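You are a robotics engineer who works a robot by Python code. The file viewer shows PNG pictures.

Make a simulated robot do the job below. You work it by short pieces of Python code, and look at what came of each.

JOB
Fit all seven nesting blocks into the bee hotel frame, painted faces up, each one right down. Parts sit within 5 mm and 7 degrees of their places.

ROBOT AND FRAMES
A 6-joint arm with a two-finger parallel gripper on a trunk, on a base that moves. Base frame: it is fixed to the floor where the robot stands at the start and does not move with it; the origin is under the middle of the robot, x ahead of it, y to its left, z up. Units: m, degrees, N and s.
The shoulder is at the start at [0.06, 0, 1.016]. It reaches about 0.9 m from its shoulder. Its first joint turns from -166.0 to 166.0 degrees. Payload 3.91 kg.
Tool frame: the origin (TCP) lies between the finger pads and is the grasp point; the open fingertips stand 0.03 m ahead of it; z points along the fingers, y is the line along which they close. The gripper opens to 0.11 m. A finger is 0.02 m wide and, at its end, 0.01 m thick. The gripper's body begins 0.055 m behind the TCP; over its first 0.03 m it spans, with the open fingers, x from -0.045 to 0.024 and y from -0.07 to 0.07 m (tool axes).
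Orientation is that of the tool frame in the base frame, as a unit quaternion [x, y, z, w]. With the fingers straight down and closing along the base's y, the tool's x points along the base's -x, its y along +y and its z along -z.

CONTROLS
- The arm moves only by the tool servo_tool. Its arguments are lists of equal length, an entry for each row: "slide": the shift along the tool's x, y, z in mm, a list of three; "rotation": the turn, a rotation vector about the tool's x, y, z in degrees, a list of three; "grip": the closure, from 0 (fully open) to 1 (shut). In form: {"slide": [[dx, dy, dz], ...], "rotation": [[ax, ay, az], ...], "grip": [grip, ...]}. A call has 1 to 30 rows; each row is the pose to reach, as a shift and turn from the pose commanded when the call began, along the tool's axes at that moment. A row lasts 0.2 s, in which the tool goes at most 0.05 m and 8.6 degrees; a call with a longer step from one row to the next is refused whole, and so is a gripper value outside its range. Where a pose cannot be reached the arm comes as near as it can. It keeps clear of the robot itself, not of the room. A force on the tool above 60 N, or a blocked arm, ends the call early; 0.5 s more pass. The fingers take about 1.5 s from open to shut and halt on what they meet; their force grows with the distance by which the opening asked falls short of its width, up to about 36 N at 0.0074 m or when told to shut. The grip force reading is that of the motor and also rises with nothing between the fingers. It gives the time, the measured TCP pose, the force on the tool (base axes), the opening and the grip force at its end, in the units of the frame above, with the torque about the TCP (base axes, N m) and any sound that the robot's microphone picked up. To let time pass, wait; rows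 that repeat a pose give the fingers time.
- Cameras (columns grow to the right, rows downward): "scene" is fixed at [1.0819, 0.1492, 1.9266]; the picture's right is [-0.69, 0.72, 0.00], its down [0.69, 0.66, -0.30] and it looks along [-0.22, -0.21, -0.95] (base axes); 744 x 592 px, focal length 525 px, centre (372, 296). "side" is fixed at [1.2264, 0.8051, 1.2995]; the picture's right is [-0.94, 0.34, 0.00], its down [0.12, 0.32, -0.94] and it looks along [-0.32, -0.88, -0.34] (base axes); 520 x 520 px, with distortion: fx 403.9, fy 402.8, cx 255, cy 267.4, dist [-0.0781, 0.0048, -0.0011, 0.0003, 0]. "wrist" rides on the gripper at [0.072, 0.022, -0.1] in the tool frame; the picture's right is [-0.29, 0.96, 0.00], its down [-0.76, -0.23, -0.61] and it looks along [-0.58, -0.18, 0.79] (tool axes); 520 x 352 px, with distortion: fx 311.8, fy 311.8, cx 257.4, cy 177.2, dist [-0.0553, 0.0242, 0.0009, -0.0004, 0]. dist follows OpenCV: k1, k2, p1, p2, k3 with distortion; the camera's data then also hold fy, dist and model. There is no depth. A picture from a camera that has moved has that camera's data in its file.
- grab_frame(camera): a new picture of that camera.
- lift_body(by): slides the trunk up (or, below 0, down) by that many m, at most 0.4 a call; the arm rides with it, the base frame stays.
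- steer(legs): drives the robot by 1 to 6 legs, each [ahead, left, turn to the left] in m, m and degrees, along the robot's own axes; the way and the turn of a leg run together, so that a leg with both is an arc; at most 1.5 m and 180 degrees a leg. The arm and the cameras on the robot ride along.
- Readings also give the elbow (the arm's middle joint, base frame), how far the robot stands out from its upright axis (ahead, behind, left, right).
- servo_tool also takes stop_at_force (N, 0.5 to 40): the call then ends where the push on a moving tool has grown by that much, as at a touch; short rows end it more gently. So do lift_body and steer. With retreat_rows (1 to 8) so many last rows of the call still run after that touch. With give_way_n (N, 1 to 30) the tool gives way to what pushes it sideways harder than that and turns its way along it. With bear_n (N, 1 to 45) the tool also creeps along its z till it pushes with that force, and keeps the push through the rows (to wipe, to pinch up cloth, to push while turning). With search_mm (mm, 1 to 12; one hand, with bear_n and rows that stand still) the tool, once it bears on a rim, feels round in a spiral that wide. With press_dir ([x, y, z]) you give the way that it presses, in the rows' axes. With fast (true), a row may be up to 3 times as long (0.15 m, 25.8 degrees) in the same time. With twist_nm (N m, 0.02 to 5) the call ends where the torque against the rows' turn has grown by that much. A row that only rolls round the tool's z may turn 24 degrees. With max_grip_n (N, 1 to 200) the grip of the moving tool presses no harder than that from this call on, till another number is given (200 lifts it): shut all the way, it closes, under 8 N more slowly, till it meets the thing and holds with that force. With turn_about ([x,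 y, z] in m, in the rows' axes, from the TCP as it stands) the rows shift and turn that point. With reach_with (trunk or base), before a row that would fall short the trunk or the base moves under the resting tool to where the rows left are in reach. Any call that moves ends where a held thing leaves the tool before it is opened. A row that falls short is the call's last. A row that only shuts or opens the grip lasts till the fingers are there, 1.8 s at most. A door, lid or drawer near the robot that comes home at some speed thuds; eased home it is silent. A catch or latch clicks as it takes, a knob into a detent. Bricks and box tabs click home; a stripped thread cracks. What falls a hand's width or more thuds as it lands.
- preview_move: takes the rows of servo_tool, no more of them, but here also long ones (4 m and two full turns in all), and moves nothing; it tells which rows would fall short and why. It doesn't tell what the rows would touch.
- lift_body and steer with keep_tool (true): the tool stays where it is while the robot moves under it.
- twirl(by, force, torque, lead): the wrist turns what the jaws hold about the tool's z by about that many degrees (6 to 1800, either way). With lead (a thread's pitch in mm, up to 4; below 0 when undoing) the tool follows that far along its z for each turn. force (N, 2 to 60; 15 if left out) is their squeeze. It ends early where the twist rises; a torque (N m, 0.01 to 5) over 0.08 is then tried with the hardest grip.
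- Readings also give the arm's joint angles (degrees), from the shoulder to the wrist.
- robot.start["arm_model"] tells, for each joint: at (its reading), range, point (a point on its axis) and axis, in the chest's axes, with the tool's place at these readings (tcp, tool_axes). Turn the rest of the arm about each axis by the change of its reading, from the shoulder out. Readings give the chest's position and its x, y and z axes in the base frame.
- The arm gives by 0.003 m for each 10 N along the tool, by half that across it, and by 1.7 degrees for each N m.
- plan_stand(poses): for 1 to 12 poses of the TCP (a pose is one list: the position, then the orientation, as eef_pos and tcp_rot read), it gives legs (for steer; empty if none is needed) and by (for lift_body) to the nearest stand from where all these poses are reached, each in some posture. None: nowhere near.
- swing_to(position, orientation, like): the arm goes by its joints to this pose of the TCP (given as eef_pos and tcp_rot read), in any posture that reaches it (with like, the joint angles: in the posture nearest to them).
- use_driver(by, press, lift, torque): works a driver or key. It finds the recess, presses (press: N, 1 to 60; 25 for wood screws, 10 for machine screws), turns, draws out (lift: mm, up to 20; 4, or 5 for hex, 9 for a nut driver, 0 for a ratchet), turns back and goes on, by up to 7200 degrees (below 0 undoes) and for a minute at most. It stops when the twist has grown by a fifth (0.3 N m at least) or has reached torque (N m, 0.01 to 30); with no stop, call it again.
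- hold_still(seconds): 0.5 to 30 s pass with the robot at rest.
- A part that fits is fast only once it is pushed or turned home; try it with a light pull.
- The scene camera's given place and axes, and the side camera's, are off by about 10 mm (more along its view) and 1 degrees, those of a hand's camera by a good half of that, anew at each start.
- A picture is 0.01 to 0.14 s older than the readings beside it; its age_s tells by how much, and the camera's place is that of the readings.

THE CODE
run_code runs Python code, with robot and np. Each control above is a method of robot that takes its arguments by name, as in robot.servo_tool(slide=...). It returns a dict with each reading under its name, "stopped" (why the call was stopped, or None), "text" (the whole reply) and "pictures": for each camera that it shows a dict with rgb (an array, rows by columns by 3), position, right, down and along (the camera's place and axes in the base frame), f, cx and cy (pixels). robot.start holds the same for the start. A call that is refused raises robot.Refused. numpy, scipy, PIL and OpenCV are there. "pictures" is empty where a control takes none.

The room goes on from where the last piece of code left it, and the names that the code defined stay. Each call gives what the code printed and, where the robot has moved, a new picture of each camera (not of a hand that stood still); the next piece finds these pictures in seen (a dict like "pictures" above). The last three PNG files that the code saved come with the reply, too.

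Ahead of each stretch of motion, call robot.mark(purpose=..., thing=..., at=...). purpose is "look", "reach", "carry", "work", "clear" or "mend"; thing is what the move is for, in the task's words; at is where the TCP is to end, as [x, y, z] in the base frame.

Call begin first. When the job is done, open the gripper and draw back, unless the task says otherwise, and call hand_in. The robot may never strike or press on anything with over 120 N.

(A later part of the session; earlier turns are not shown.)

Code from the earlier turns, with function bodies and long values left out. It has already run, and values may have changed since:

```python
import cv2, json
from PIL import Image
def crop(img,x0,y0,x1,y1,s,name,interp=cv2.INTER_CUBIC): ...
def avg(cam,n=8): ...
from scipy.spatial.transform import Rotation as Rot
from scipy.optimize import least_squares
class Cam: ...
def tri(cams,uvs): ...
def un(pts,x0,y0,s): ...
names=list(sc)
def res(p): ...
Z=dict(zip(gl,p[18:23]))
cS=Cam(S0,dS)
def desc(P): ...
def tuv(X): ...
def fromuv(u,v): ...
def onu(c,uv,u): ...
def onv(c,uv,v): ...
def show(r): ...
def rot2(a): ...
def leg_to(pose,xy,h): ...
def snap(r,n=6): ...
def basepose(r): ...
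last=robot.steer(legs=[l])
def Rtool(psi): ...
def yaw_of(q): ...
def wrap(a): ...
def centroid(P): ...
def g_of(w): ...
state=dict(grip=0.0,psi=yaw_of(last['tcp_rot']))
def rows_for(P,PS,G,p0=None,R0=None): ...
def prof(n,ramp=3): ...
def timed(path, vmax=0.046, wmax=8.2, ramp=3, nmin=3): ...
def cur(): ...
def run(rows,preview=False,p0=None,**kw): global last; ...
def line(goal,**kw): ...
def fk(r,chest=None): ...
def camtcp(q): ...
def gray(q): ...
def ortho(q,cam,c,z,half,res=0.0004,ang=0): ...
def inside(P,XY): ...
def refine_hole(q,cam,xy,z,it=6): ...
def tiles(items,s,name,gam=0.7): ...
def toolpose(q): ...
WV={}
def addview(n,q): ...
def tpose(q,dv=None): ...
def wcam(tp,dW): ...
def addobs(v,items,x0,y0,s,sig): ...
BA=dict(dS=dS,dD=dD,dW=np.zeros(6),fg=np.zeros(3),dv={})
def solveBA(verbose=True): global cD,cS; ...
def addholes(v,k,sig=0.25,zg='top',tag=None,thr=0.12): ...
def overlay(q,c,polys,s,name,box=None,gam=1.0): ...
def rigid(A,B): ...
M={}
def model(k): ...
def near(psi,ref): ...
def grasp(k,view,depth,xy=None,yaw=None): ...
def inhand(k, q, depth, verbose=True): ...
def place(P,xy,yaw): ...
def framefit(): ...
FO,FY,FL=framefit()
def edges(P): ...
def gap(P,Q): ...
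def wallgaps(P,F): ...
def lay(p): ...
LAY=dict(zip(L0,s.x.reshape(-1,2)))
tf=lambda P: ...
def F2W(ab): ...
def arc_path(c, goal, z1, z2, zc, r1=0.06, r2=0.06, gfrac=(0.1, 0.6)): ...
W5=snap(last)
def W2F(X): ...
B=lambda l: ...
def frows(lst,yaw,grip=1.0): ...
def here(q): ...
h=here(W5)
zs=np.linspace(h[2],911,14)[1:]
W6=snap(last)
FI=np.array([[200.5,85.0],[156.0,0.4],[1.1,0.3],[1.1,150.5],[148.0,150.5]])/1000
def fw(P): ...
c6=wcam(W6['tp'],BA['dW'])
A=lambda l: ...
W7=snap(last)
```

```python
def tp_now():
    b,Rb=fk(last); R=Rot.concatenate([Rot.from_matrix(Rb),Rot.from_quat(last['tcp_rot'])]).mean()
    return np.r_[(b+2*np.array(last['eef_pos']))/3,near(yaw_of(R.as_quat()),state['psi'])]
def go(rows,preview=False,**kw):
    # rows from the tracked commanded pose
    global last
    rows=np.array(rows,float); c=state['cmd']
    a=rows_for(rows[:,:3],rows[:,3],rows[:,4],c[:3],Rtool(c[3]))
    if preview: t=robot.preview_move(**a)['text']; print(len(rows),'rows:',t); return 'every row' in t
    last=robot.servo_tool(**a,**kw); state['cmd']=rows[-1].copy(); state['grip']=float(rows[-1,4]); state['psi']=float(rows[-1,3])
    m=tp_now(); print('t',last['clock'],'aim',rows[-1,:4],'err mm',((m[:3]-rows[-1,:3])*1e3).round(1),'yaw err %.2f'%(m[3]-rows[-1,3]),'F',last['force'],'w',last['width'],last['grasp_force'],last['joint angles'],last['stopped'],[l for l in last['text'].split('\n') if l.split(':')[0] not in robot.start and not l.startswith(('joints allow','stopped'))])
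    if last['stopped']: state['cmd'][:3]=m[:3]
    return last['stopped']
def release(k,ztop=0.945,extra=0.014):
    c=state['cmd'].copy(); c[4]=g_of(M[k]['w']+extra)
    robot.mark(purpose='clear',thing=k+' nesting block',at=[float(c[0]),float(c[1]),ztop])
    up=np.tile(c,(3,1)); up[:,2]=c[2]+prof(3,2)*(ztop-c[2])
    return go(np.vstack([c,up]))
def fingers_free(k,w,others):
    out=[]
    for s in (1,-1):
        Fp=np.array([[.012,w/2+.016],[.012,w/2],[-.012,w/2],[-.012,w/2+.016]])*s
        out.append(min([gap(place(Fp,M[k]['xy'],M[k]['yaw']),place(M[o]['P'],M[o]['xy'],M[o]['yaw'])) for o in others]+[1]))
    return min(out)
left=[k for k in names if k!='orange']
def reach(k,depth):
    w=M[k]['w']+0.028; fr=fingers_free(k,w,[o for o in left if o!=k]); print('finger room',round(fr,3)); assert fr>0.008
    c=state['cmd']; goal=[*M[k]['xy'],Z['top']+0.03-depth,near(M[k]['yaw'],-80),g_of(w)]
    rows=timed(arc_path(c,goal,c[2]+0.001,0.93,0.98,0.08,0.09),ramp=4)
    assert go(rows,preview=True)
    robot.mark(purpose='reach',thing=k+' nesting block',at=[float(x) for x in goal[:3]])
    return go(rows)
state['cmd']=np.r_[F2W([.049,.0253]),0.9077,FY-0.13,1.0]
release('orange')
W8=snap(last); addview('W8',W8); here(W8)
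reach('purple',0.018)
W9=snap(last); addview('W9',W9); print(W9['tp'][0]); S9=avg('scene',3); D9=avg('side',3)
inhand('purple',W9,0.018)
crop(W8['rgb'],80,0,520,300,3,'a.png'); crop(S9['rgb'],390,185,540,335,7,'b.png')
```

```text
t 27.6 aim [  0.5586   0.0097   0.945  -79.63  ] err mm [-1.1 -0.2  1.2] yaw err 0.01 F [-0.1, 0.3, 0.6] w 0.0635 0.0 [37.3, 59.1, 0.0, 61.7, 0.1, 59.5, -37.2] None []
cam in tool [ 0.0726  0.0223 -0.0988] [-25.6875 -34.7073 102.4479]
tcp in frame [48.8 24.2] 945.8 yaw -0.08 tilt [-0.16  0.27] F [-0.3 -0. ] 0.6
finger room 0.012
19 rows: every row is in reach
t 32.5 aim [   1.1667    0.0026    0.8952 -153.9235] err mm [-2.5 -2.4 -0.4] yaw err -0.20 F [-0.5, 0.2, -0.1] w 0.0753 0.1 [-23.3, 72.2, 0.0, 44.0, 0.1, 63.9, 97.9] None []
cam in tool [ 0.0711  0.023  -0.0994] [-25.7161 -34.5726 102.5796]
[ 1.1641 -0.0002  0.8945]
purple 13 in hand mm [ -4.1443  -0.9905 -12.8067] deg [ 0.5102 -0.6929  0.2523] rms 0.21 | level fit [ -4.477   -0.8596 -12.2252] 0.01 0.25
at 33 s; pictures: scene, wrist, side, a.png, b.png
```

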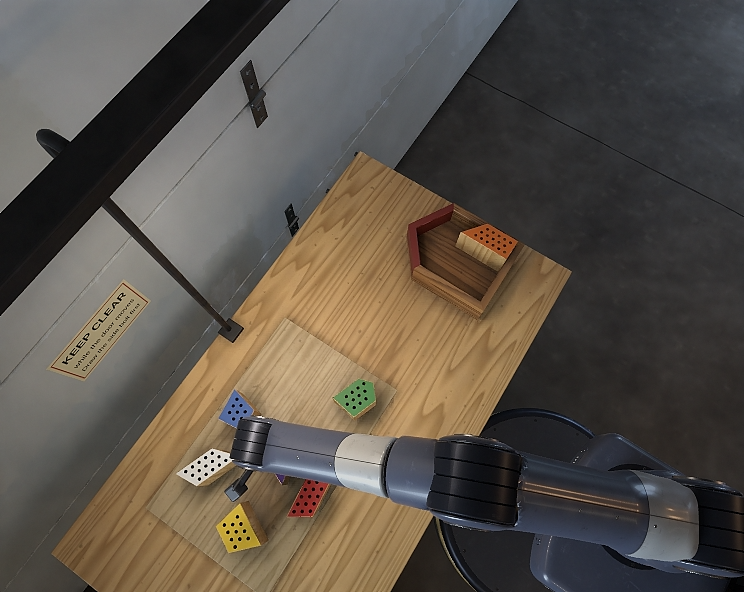

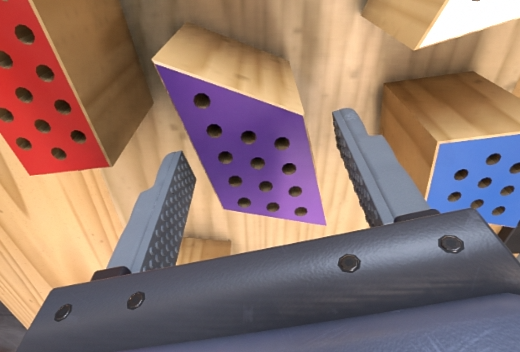

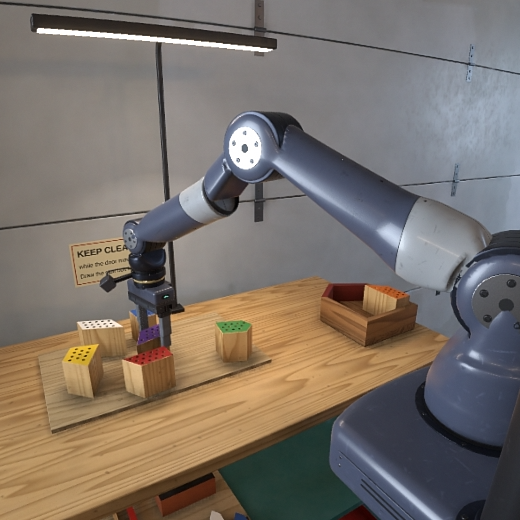

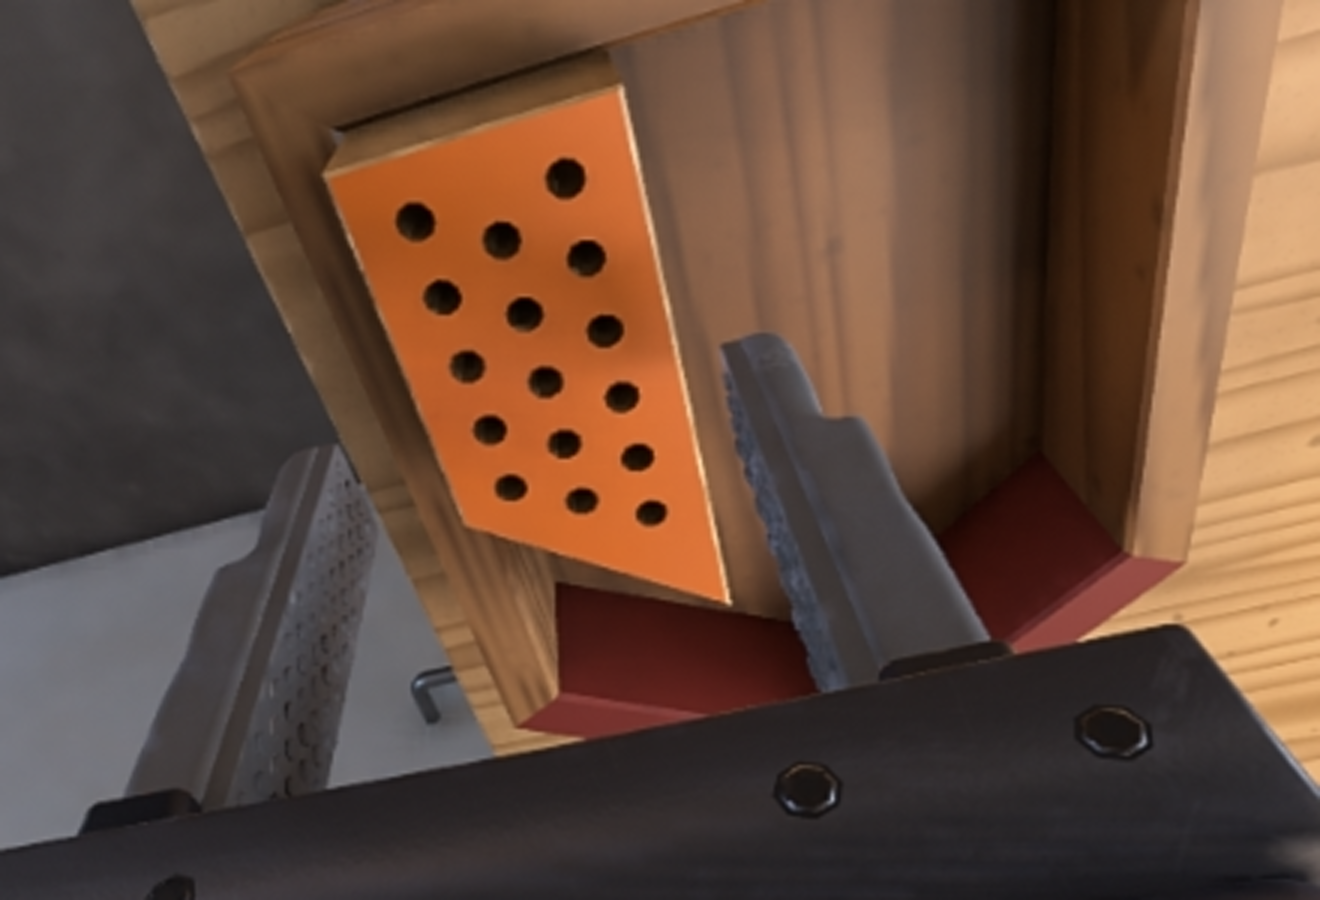

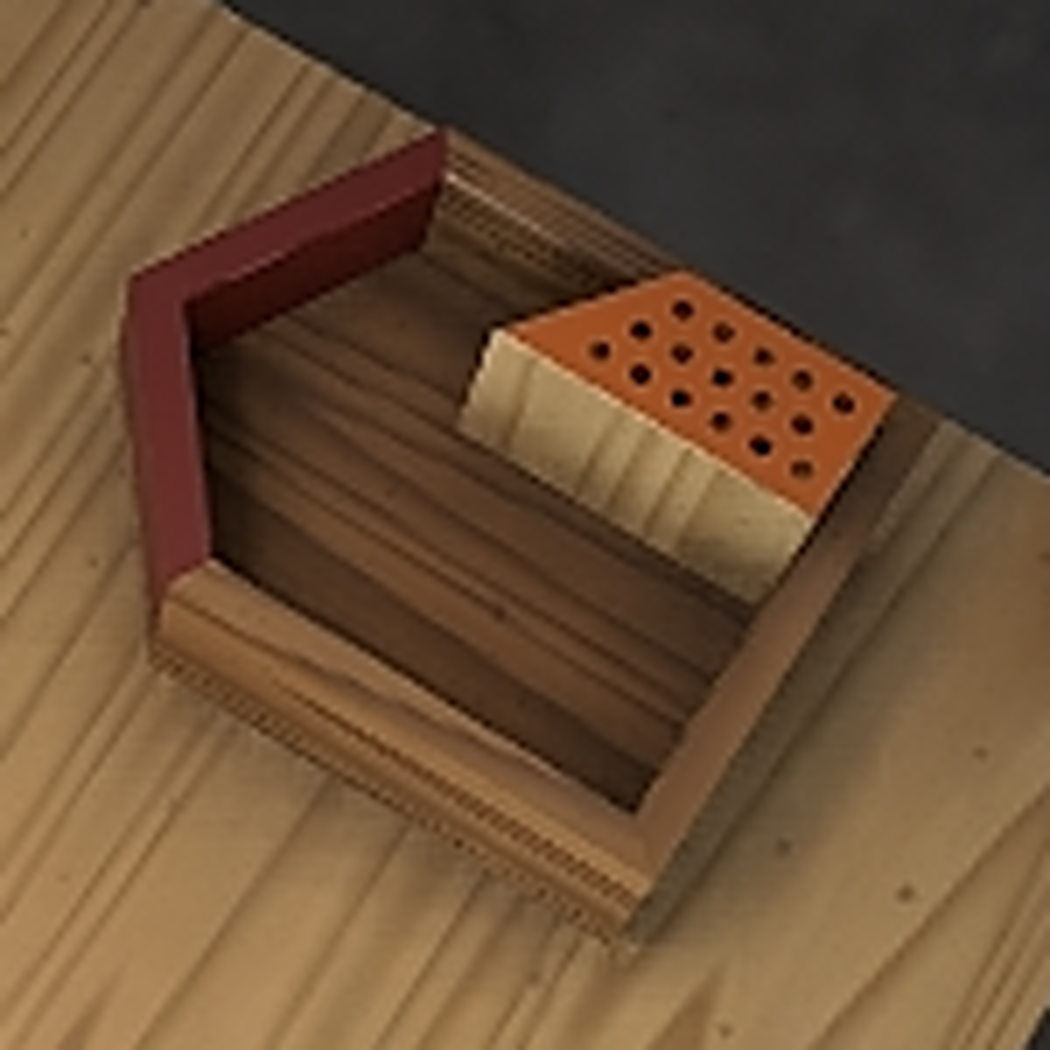

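```python
def close(k,da=0,db=0,dz=0):
    c=state['cmd'].copy(); c[:2]+=rot2(np.radians(c[3]))@[da,db]; c[2]+=dz; c[4]=1.0
    go([c]); left.remove(k)
close('purple',0,-0.0007)
W10=snap(last); addview('W10',W10); print(W10['tp'][0])
ih,ih2,ch=inhand('purple',W10,0.018)
def blockview(k,q,name,ih2):
    im,XY=ortho(q,ch,ih2[:2],ih2[2],0.06,0.0001,-np.pi/2+ih2[3]); im=np.clip(255*(im.clip(0)/255)**.8,0,255).astype(np.uint8)[:,200:1000].copy()
    Image.fromarray(im).save(name)   # pixel (x,y) -> a=(600-y)/10, b=(400-x)/10
blockview('purple',W9,'a.png',inhand('purple',W9,0.018,False)[1])
def pnp(k,q,cam,xy,yaw,z,tol=0.005,free=False,verbose=True,thr=0.25):
    A=[];B=[]
    for h,w in zip(M[k]['H'],place(M[k]['H'],xy,yaw)):
        uv=cam.proj([*w,z])[0]
        if not(6<uv[0]<q['rgb'].shape[1]-6 and 6<uv[1]<q['rgb'].shape[0]-6): continue
        r=refine_hole(q,cam,w,z,10)
        if r and np.linalg.norm(r[0]-w)<tol and 2.5<r[2]<3.9 and r[3]<thr: A.append(h);B.append(r[1])
    if len(A)<3: print(k,'only',len(A)); return None
    A=np.array(A);B=np.array(B)
    f=lambda p:np.r_[(cam.proj(np.c_[place(A,p[:2],np.degrees(p[2])),np.full(len(A),p[3])])-B).ravel(),(p[3]-z)*(0 if free else 1e4)]
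    s=least_squares(f,[*xy,np.radians(yaw),z],loss='soft_l1',f_scale=0.3,x_scale=0.01); p=s.x
    if verbose: print(k,len(A),'in frame',(W2F(p[:2])[0]*1e3).round(1),'yaw %.2f z %.1f rms %.2f'%(wrap(np.degrees(p[2])-FY),p[3]*1e3,s.fun[:-1].std()))
    return p,A,B
c8=wcam(W8['tp'],BA['dW'])
pnp('orange',W8,c8,F2W([.049,.025]),FY,0.895,free=True); pnp('orange',S9,cS,F2W([.049,.025]),FY,0.895)
def frameview(q,cam,z,name,polys=(),gam=0.7):
    im,XY=ortho(q,cam,F2W([.1,.075]),z,0.12,0.0002,np.radians(FY)-np.pi/2); im=np.clip(255*(im.clip(0)/255)**gam,0,255).astype(np.uint8)[:,75:1125].copy()
    for P,col in polys: cv2.polylines(im,[(np.c_[900-P[:,1]*5000-.5,1100-P[:,0]*5000-.5]*16).astype(np.int32)],True,col,1,cv2.LINE_AA,4)
    Image.fromarray(im).save(name)  # a=(1100-y)/5, b=(900-x)/5
frameview(W8,c8,Z['rim']-.002,'b.png',[(FI,(0,255,255))])
frameview(W8,c8,0.8235,'c.png',[(FI,(0,255,255))])
```

```text
t 33.9 aim [   1.1664    0.0032    0.8952 -153.9235] err mm [-2.2 -1.7  1.3] yaw err -0.17 F [-1.3, -0.2, -0.2] w 0.0497 35.0 [-23.5, 71.8, 0.0, 44.5, 0.0, 63.6, 98.1] None []
cam in tool [ 0.073   0.0232 -0.0994] [-25.8473 -34.7264 102.5538]
[1.1647 0.0013 0.8963]
purple 13 in hand mm [ -2.821   -0.9634 -13.6906] deg [ 1.0011 -0.8205  0.3267] rms 0.24 | level fit [ -3.1673  -0.8232 -13.0293] 0.02 0.3
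orange 16 in frame [49.  25.9] yaw -0.19 z 894.8 rms 0.06
orange 16 in frame [49.  25.6] yaw -0.20 z 895.0 rms 0.06
at 34 s; pictures: scene, wrist, side, a.png, b.png, c.png
```

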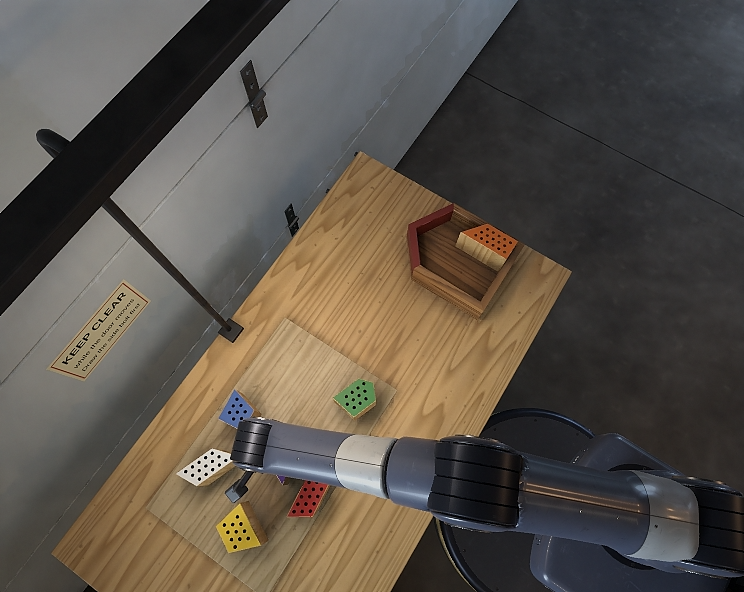

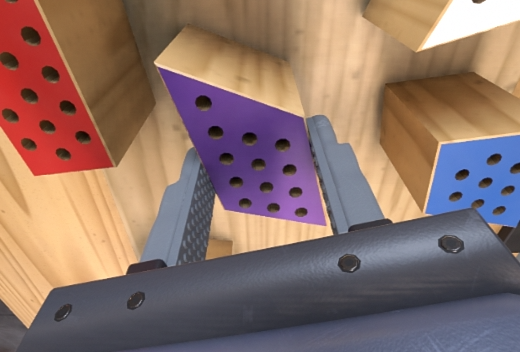

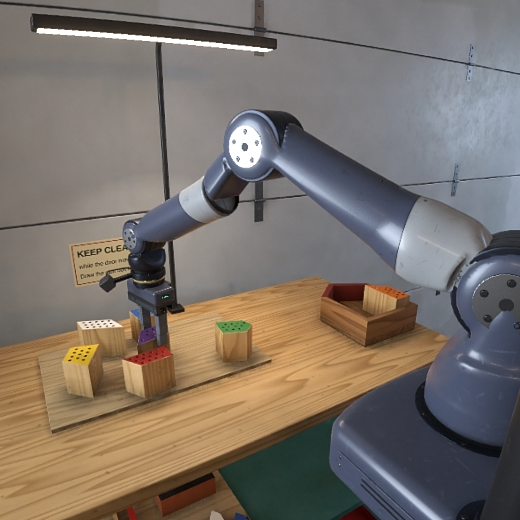

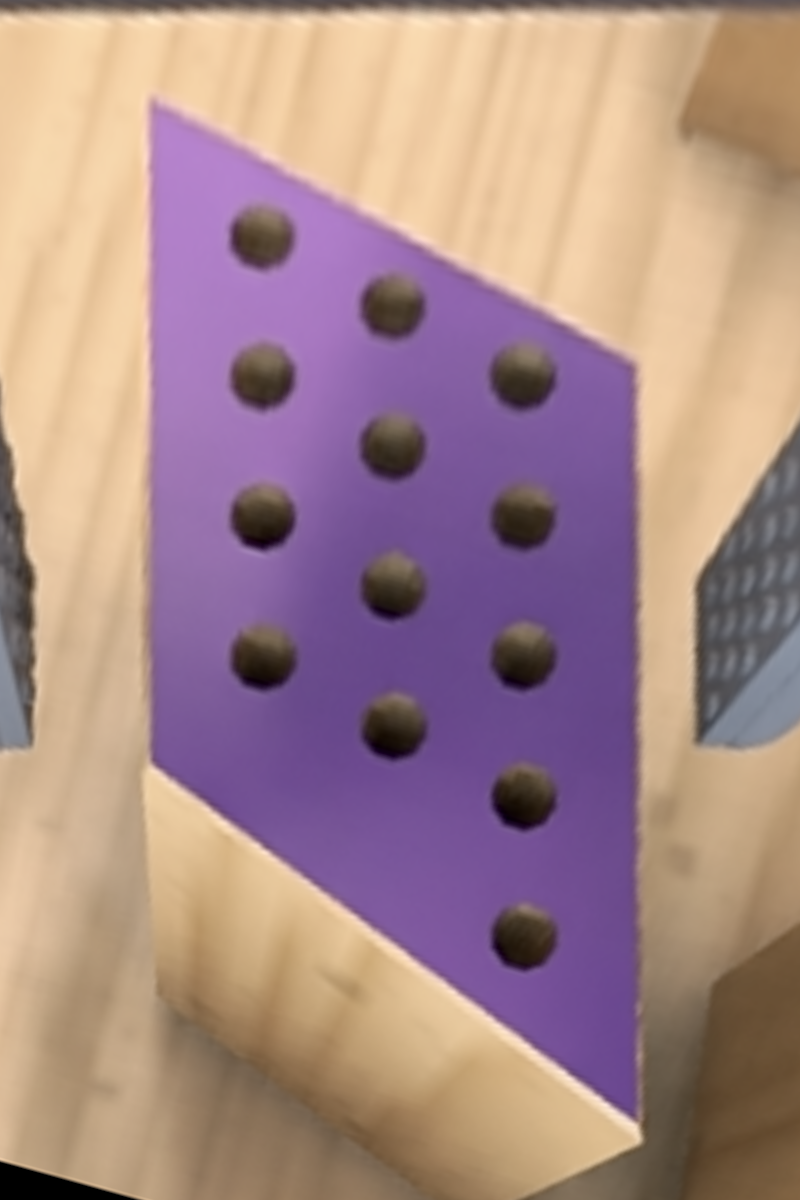

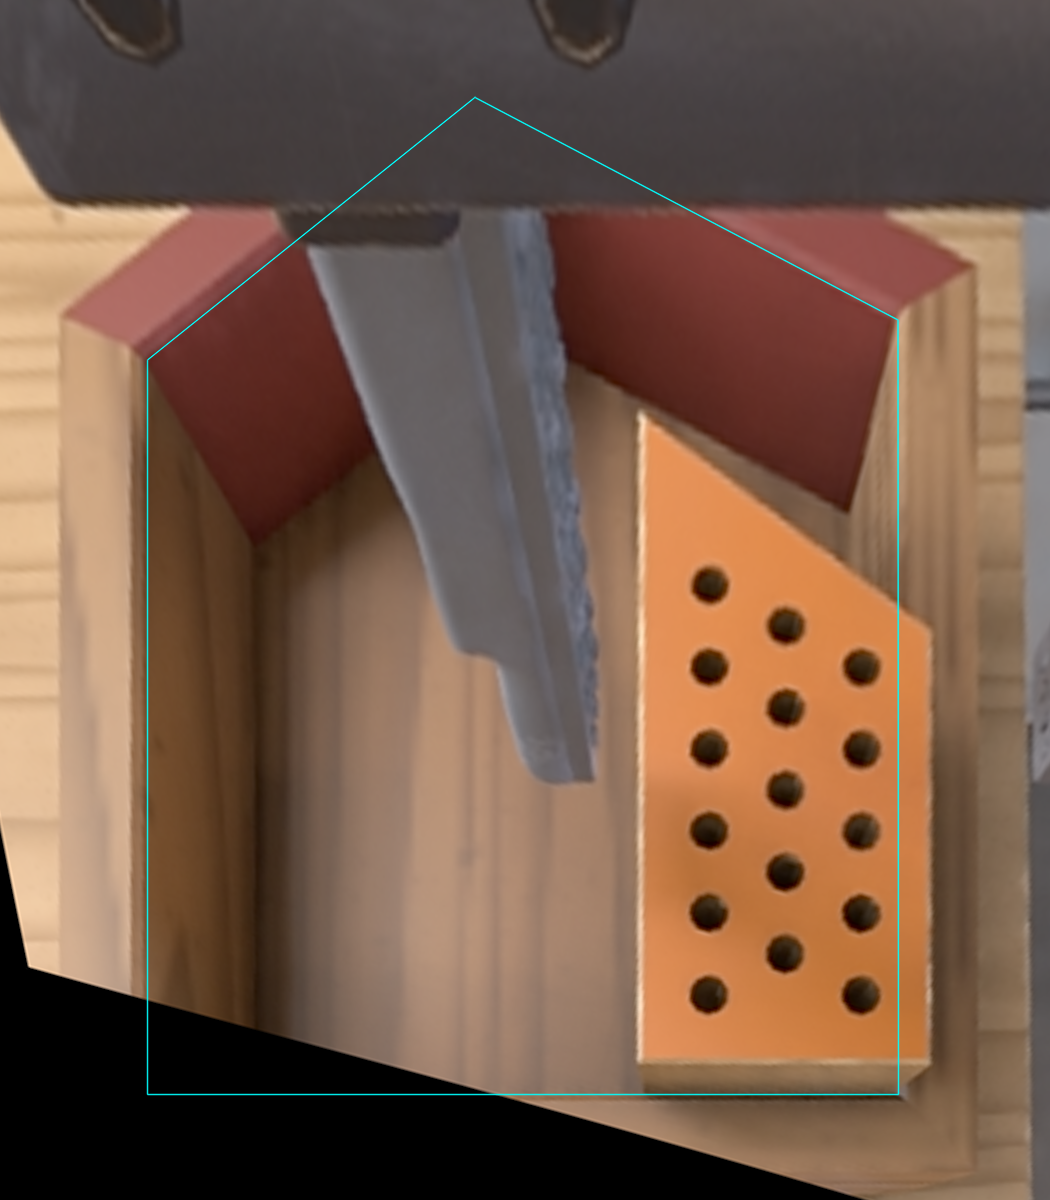

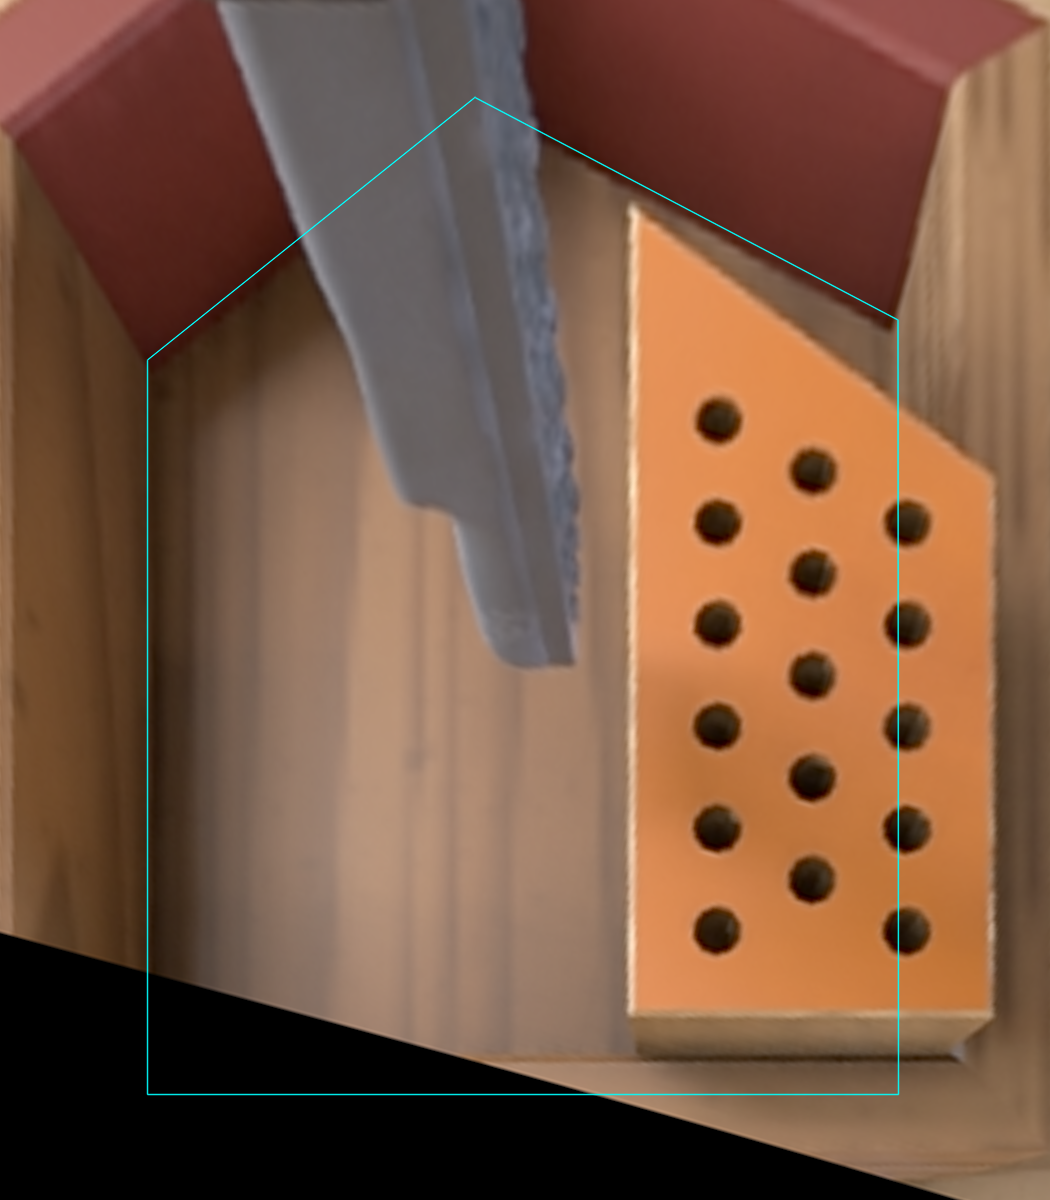

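```python
def offset(P,d):
    n=edges(P); m=np.roll(n,1,0); return P+d*(n+m)/(1+(n*m).sum(1))[:,None]
M['orange']['P']=offset(np.array([[62.6,24.3],[26.7,-24.15],[-46.4,-24.15],[-46.4,24.3]])/1e3,.0008)
M['purple']['P']=offset(np.array([[50.2,24.85],[23.6,-23.65],[-52.2,-23.65],[-16.2,24.85]])/1e3,.0008); M['purple']['w']=.0501
FI=np.array([[201.0,84.5],[155.8,0.8],[1.1,0.4],[0.9,150.5],[147.8,150.8]])/1000
HB=0.073; ZSEAT=0.8948
SEAT=dict(orange=(np.array([.049,.0258]),-0.2))
def rebase():
    m=tp_now(); state['cmd'][:2]=m[:2]; state['cmd'][3]=m[3]
def carry(k,ab,z,final):
    c=state['cmd']; tgt=F2W(np.array(ab)/1e3-ih2[:2]); hang=HB-ih2[2]
    rows=timed(arc_path(c,[*tgt,z,FY,1.0],Z['top']+0.008+hang,z+0.006,z+0.04),ramp=5)
    assert go(rows,preview=True)
    robot.mark(purpose='carry',thing=k+' nesting block',at=[*map(float,F2W(LAY[k]-ih2[:2])),final])
    return go(rows)
rebase()
carry('purple',[133.5,27.5],0.992,0.908)
W11=snap(last); addview('W11',W11); here(W11); S11=avg('scene',3)
ih,ih2,ch=inhand('purple',W11,0.018)
c11=wcam(W11['tp'],BA['dW'])
pnp('orange',W11,c11,F2W(SEAT['orange'][0]),FY,ZSEAT)
overlay(W11,c11,[(fw(FI),Z['rim']-.002,(0,255,255)),(fw(place(M['orange']['P'],*SEAT['orange'])),ZSEAT,(0,255,0))],3,'a.png',(80,0,520,300))
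```

```text
21 rows: every row is in reach
t 39.3 aim [  0.5775  -0.076    0.992  -79.5   ] err mm [0.3 0.6 0.4] yaw err -0.26 F [0.0, 0.1, -0.8] w 0.0497 36.2 [32.1, 66.3, 0.0, 38.0, -0.1, 75.8, -31.8] None []
cam in tool [ 0.0713  0.0232 -0.1004] [-25.8383 -34.8344 102.3722]
tcp in frame [136.5  29.1] 992.6 yaw -0.22 tilt [-0.16  0.02] F [-0.1  0. ] -0.8
purple 12 in hand mm [ -1.8216  -0.7842 -14.434 ] deg [ 0.338  -1.4687  0.4574] rms 0.23 | level fit [ -2.6449  -0.4528 -12.9953] -0.05 0.34
orange only 0
at 39 s; pictures: scene, wrist, side, a.png
```

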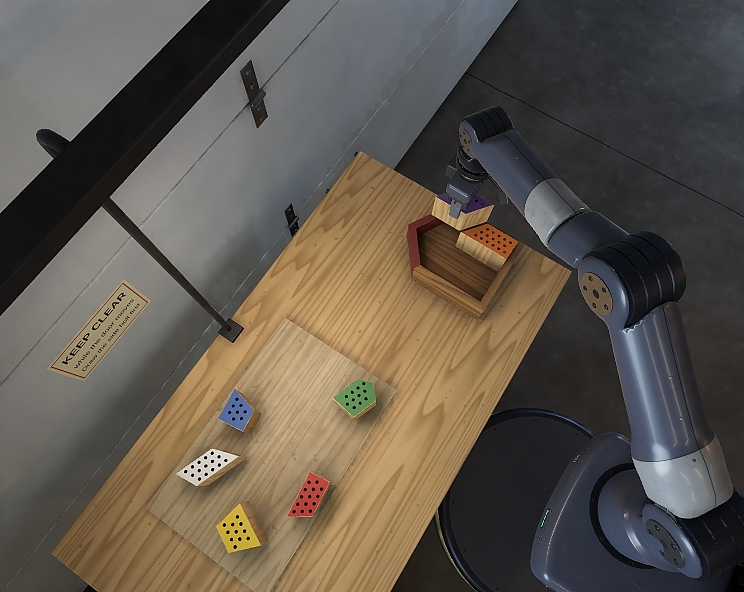

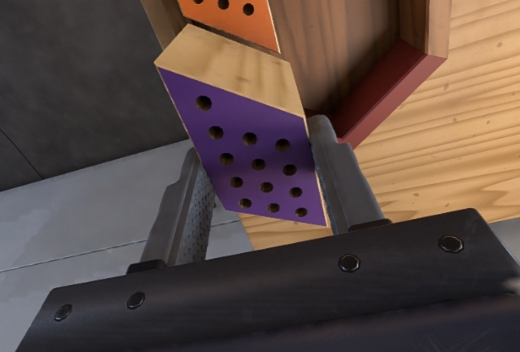

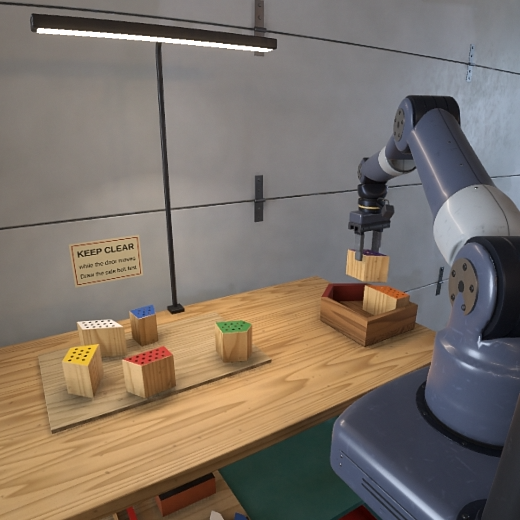

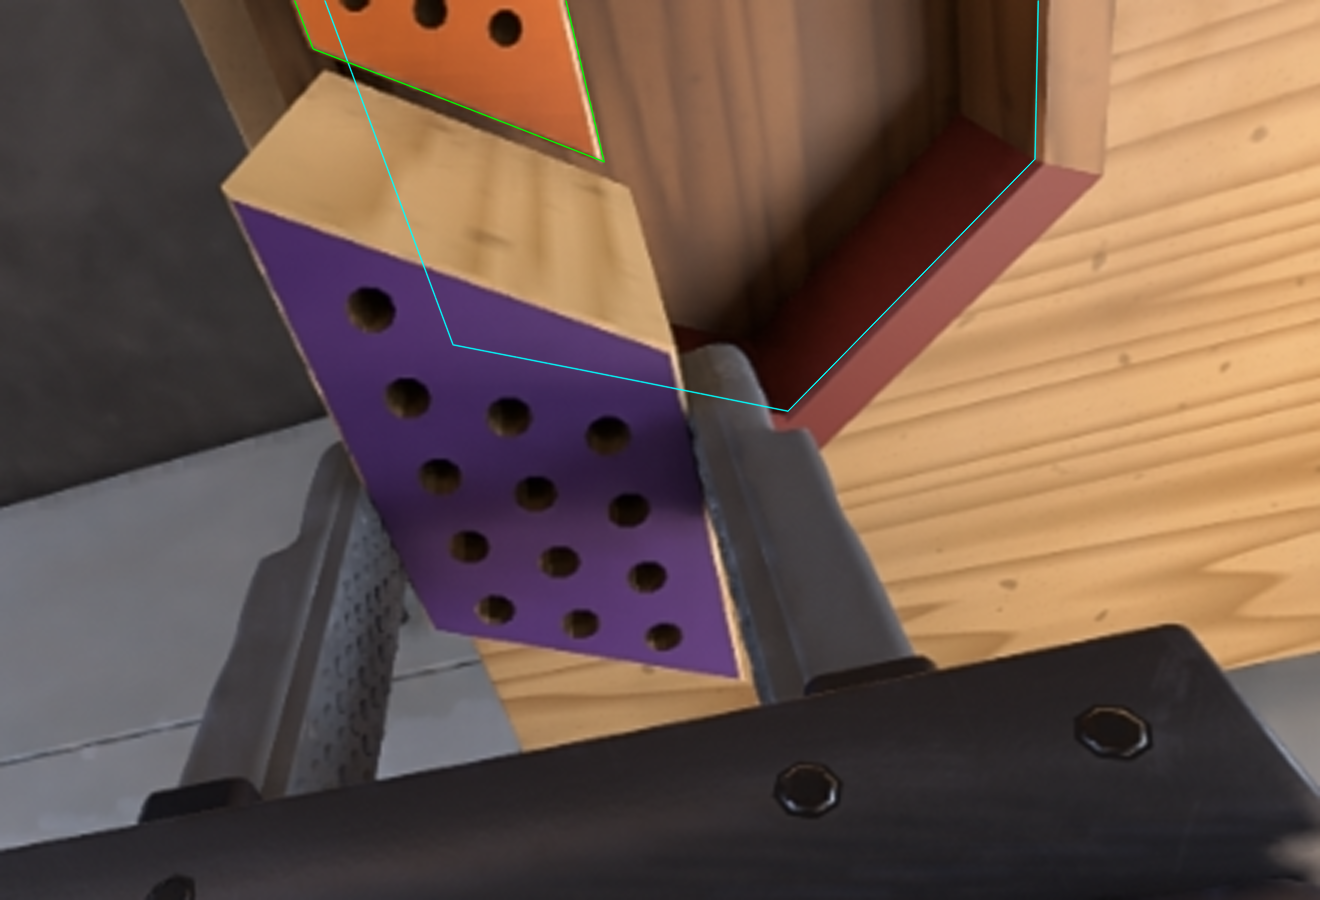

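```python
BR=np.array([.70,.57,.43]); BR/=np.linalg.norm(BR)
def refine_hole(q,cam,xy,z,it=6):
    for i in range(it):
        im,XY=ortho(q,cam,xy,z,0.008,0.0004); r=np.linalg.norm(XY-xy,axis=2); fine=i>=it-3
        rm=(r>0.0048)&(r<0.0060) if fine else (r>0.006)&(r<0.0075)
        pc=np.median(im[rm],0); u=pc-(pc@BR)*BR
        u=u if (np.linalg.norm(u)>0.40*np.linalg.norm(pc) and q['rgb'].shape[0]==352) else np.array([.299,.587,.114])
        g=im@u; ring=g[rm]; bg=np.median(ring)
        if fine:
            Am=np.c_[np.ones(rm.sum()),XY[rm]-xy]; co=np.linalg.lstsq(Am,ring,rcond=None)[0]; pl=co[0]+(XY-xy)@co[1:]
            g=g/np.maximum(pl,0.3*abs(bg)+1e-6)*bg; ring=g[rm]
        lo=np.percentile(g[r<0.006],12)
        w=np.clip(((bg-g)/(bg-lo+1e-6)-0.3)/0.4,0,1)*(r<(0.005 if fine else 0.0062))
        if w.sum()<1: return None
        xy=(XY*w[...,None]).sum((0,1))/w.sum()
    return xy,cam.proj([*xy,z])[0],np.sqrt(w.sum()/np.pi)*0.4,ring.std()/(abs(bg-lo)+1e-6)
inhand('orange',W5,0.018); i9=inhand('purple',W9,0.018)[1]; inhand('purple',W10,0.018); ih,ih2,ch=inhand('purple',W11,0.018)
# re-express purple's outline with the better fit
old=np.array([[50.2,24.9],[23.6,-23.6],[-52.2,-23.7],[-16.2,24.8]])/1e3+[-.004477,-.00086]
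new=(ch.onz(ch.proj(np.c_[old,np.full(4,-.012225)]),i9[2])[:,:2]-i9[:2])@rot2(i9[3]); print(new*1e3)
M['purple']['P']=offset(new,.0008)
print('model in hand',place(M['purple']['P'],ih2[:2],np.degrees(ih2[3]))*1e3)
print('bottom picks',ch.onz(un([(325,70),(628,186)],80,0,3),ih2[2]-HB+.001)*1e3)
def gaps(k,tcp_ab,yaw=0):
    Q=place(place(M[k]['P'],ih2[:2],np.degrees(ih2[3])),np.array(tcp_ab)/1e3,yaw)
    d=dict(zip(['roofA','wallA','bottom','wallC','roofC'],wallgaps(Q,FI)*1e3))
    for o in SEAT:
        if o!=k: d[o]=gap(Q,place(M[o]['P'],*SEAT[o]))*1e3
    print(tcp_ab,{a:round(float(b),1) for a,b in d.items() if b<12})
for ab in [(136.5,29.1),(134.5,28.5),(134,28.5),(133.5,28.5),(132.5,26.2),(132,26.2)]: gaps('purple',ab)
```

```text
orange 16 in hand mm [ -0.2726  -0.343  -11.3352] deg [-0.1196 -0.0271  0.1311] rms 0.11 | level fit [ -0.2886  -0.3389 -11.3143] 0.14 0.11
purple 13 in hand mm [ -3.7718  -0.9499 -12.3771] deg [-1.0244  0.3641  0.1609] rms 0.35 | level fit [ -3.4609  -1.0739 -12.9104] 0.4 0.37
purple 13 in hand mm [ -2.3777  -0.9588 -13.3542] deg [0.2419 0.6588 0.2218] rms 0.39 | level fit [ -2.1452  -1.0431 -13.7785] 0.38 0.39
purple 13 in hand mm [ -2.072   -0.896  -13.4249] deg [1.1592 0.1521 0.7422] rms 0.19 | level fit [ -2.1773  -0.854  -13.2699] 0.59 0.25
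[[ 50.0968  24.784 ]
 [ 23.0029 -23.8137]
 [-53.2406 -23.3853]
 [-16.6918  25.1468]]
model in hand [[ 49.01    25.2536]
 [ 21.5475 -25.2262]
 [-56.762  -25.5964]
 [-19.534   24.9167]]
bottom picks [[-57.2971 -24.8062 -85.2699]
 [-20.571   24.9806 -85.2699]]
(136.5, 29.1) {'roofA': -0.7, 'wallA': 2.9, 'orange': 1.0}
(134.5, 28.5) {'roofA': 0.8, 'wallA': 2.3, 'orange': -0.3}
(134, 28.5) {'roofA': 1.2, 'wallA': 2.3, 'orange': -0.7}
(133.5, 28.5) {'roofA': 1.7, 'wallA': 2.3, 'orange': -1.1}
(132.5, 26.2) {'roofA': 1.4, 'wallA': 0.0, 'orange': -0.5}
(132, 26.2) {'roofA': 1.9, 'wallA': 0.0, 'orange': -0.9}
at 39 s; pictures: none, as the robot has not moved
```

```python
HB=0.0745
def setcmd(q,keepz=True):
    t,R=q['tp']; state['cmd'][:2]=t[:2]; state['cmd'][3]=near(yaw_of(Rot.from_matrix(R).as_quat()),state['psi'])
    if not keepz: state['cmd'][2]=t[2]
def look(k,depth,name='a.png'):
    global ih,ih2,ch
    q=snap(last); addview('W%d'%len(WV),q); here(q); c=wcam(q['tp'],BA['dW'])
    if k: ih,ih2,ch=inhand(k,q,depth)
    overlay(q,c,[(fw(FI),Z['rim']-.002,(0,255,255))]+[(fw(place(M[o]['P'],*SEAT[o])),ZSEAT-.0008,(0,255,0)) for o in SEAT],3,name,(60,0,500,300),0.8)
    return q,c
setcmd(W11)
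go(frows([[137,28.4,988],[137.2,28.1,983],[137.2,28.0,978],[136,27.7,973.5],[134.6,27.4,969.5],[133.6,27.2,966],[133.4,27.2,963.5]],FY-0.2),stop_at_force=6)
q,c=look('purple',0.018)
```

```text
t 41.0 aim [  0.5758  -0.073    0.9635 -79.7   ] err mm [-0.5 -0.   0.3] yaw err -0.06 F [-1.1, -0.5, -1.1] w 0.0497 35.6 [32.4, 68.3, 0.0, 39.2, -0.1, 72.7, -32.1] None []
cam in tool [ 0.0701  0.0228 -0.0986] [-25.6559 -34.8097 102.4532]
tcp in frame [134.   26.9] 963.4 yaw -0.24 tilt [-0.29  0.08] F [ 0.3 -1.2] -1.1
purple 13 in hand mm [ -2.0615  -0.9025 -13.4374] deg [1.1969 0.1204 0.7432] rms 0.18 | level fit [ -2.1763  -0.8581 -13.2649] 0.58 0.25
at 41 s; pictures: scene, wrist, side, a.png
```

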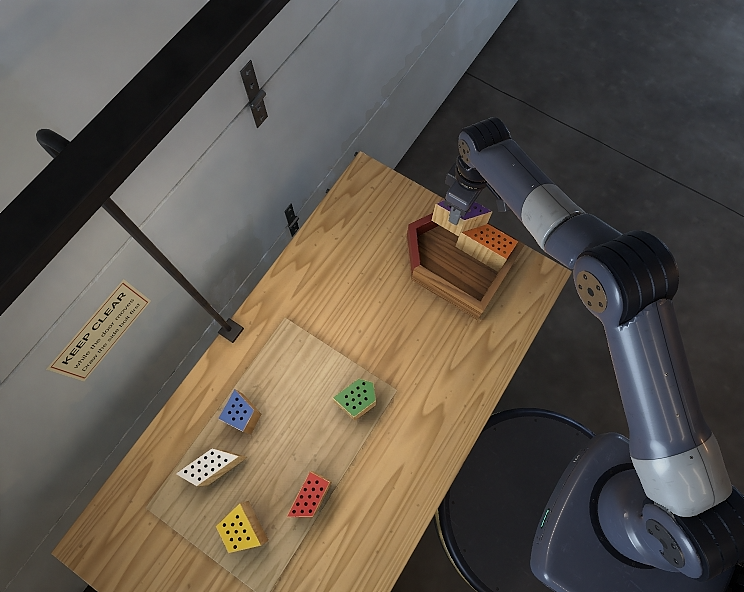

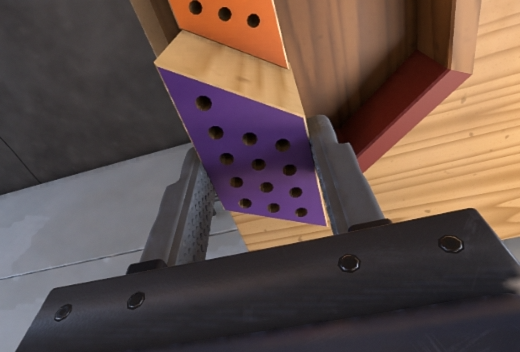

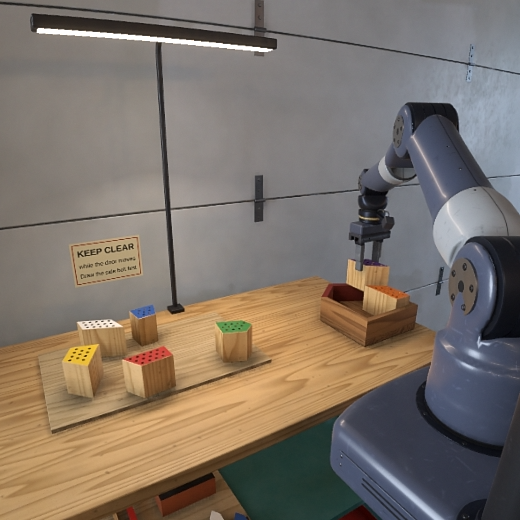

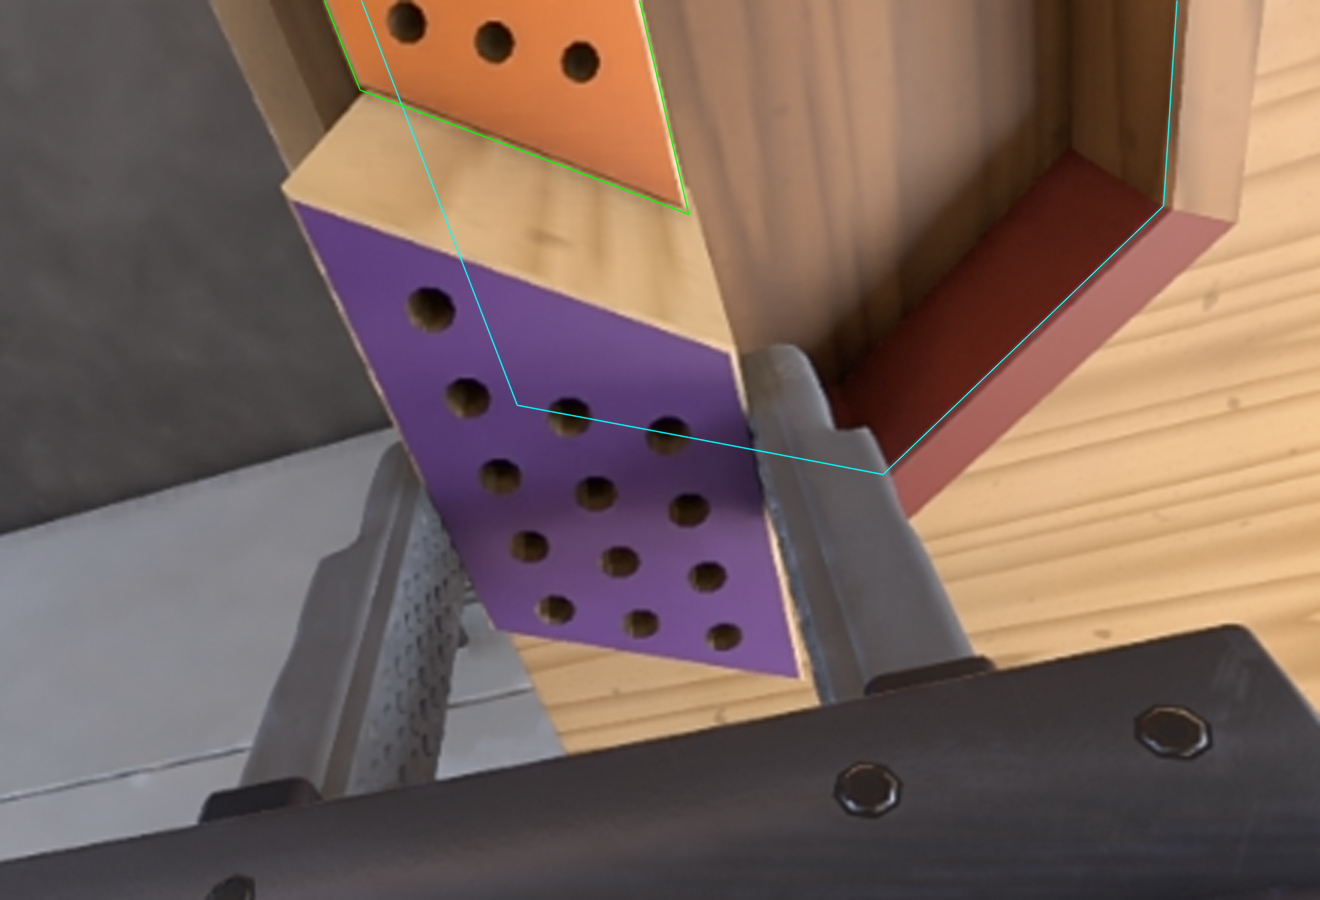

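```python
zs=[960.5,957.5,954.5,950.5,945.5,940.5,935.5,930.5,925.5,920.5,916,912.5,910,908.8,908]
f=np.clip((945-np.array(zs))/30,0,1)
go(frows([[133.1-0.6*a,27.2-0.8*a,z] for a,z in zip(f,zs)],FY-0.15),stop_at_force=8)
q,c=look('purple',0.018)
pnp('orange',q,c,F2W(SEAT['orange'][0]),FY,ZSEAT)
```

```text
t 44.5 aim [  0.5749  -0.0722   0.908  -79.65  ] err mm [-0.3  0.5  0.6] yaw err -0.10 F [-0.1, -0.7, -2.2] w 0.0497 35.9 [32.5, 73.0, 0.0, 39.5, -0.1, 67.6, -32.2] None []
cam in tool [ 0.0697  0.0229 -0.1001] [-25.8472 -34.7223 102.4921]
tcp in frame [132.8  26.5] 908.7 yaw -0.24 tilt [-0.18  0.06] F [ 0.7 -0.2] -2.2
purple 13 in hand mm [ -2.0243  -0.9131 -13.5037] deg [1.331  0.0943 0.8146] rms 0.19 | level fit [ -2.1847  -0.8527 -13.2553] 0.62 0.27
orange 3 in frame [47.4 25.9] yaw 0.01 z 894.8 rms 0.11
at 44 s; pictures: scene, wrist, side, a.png
```

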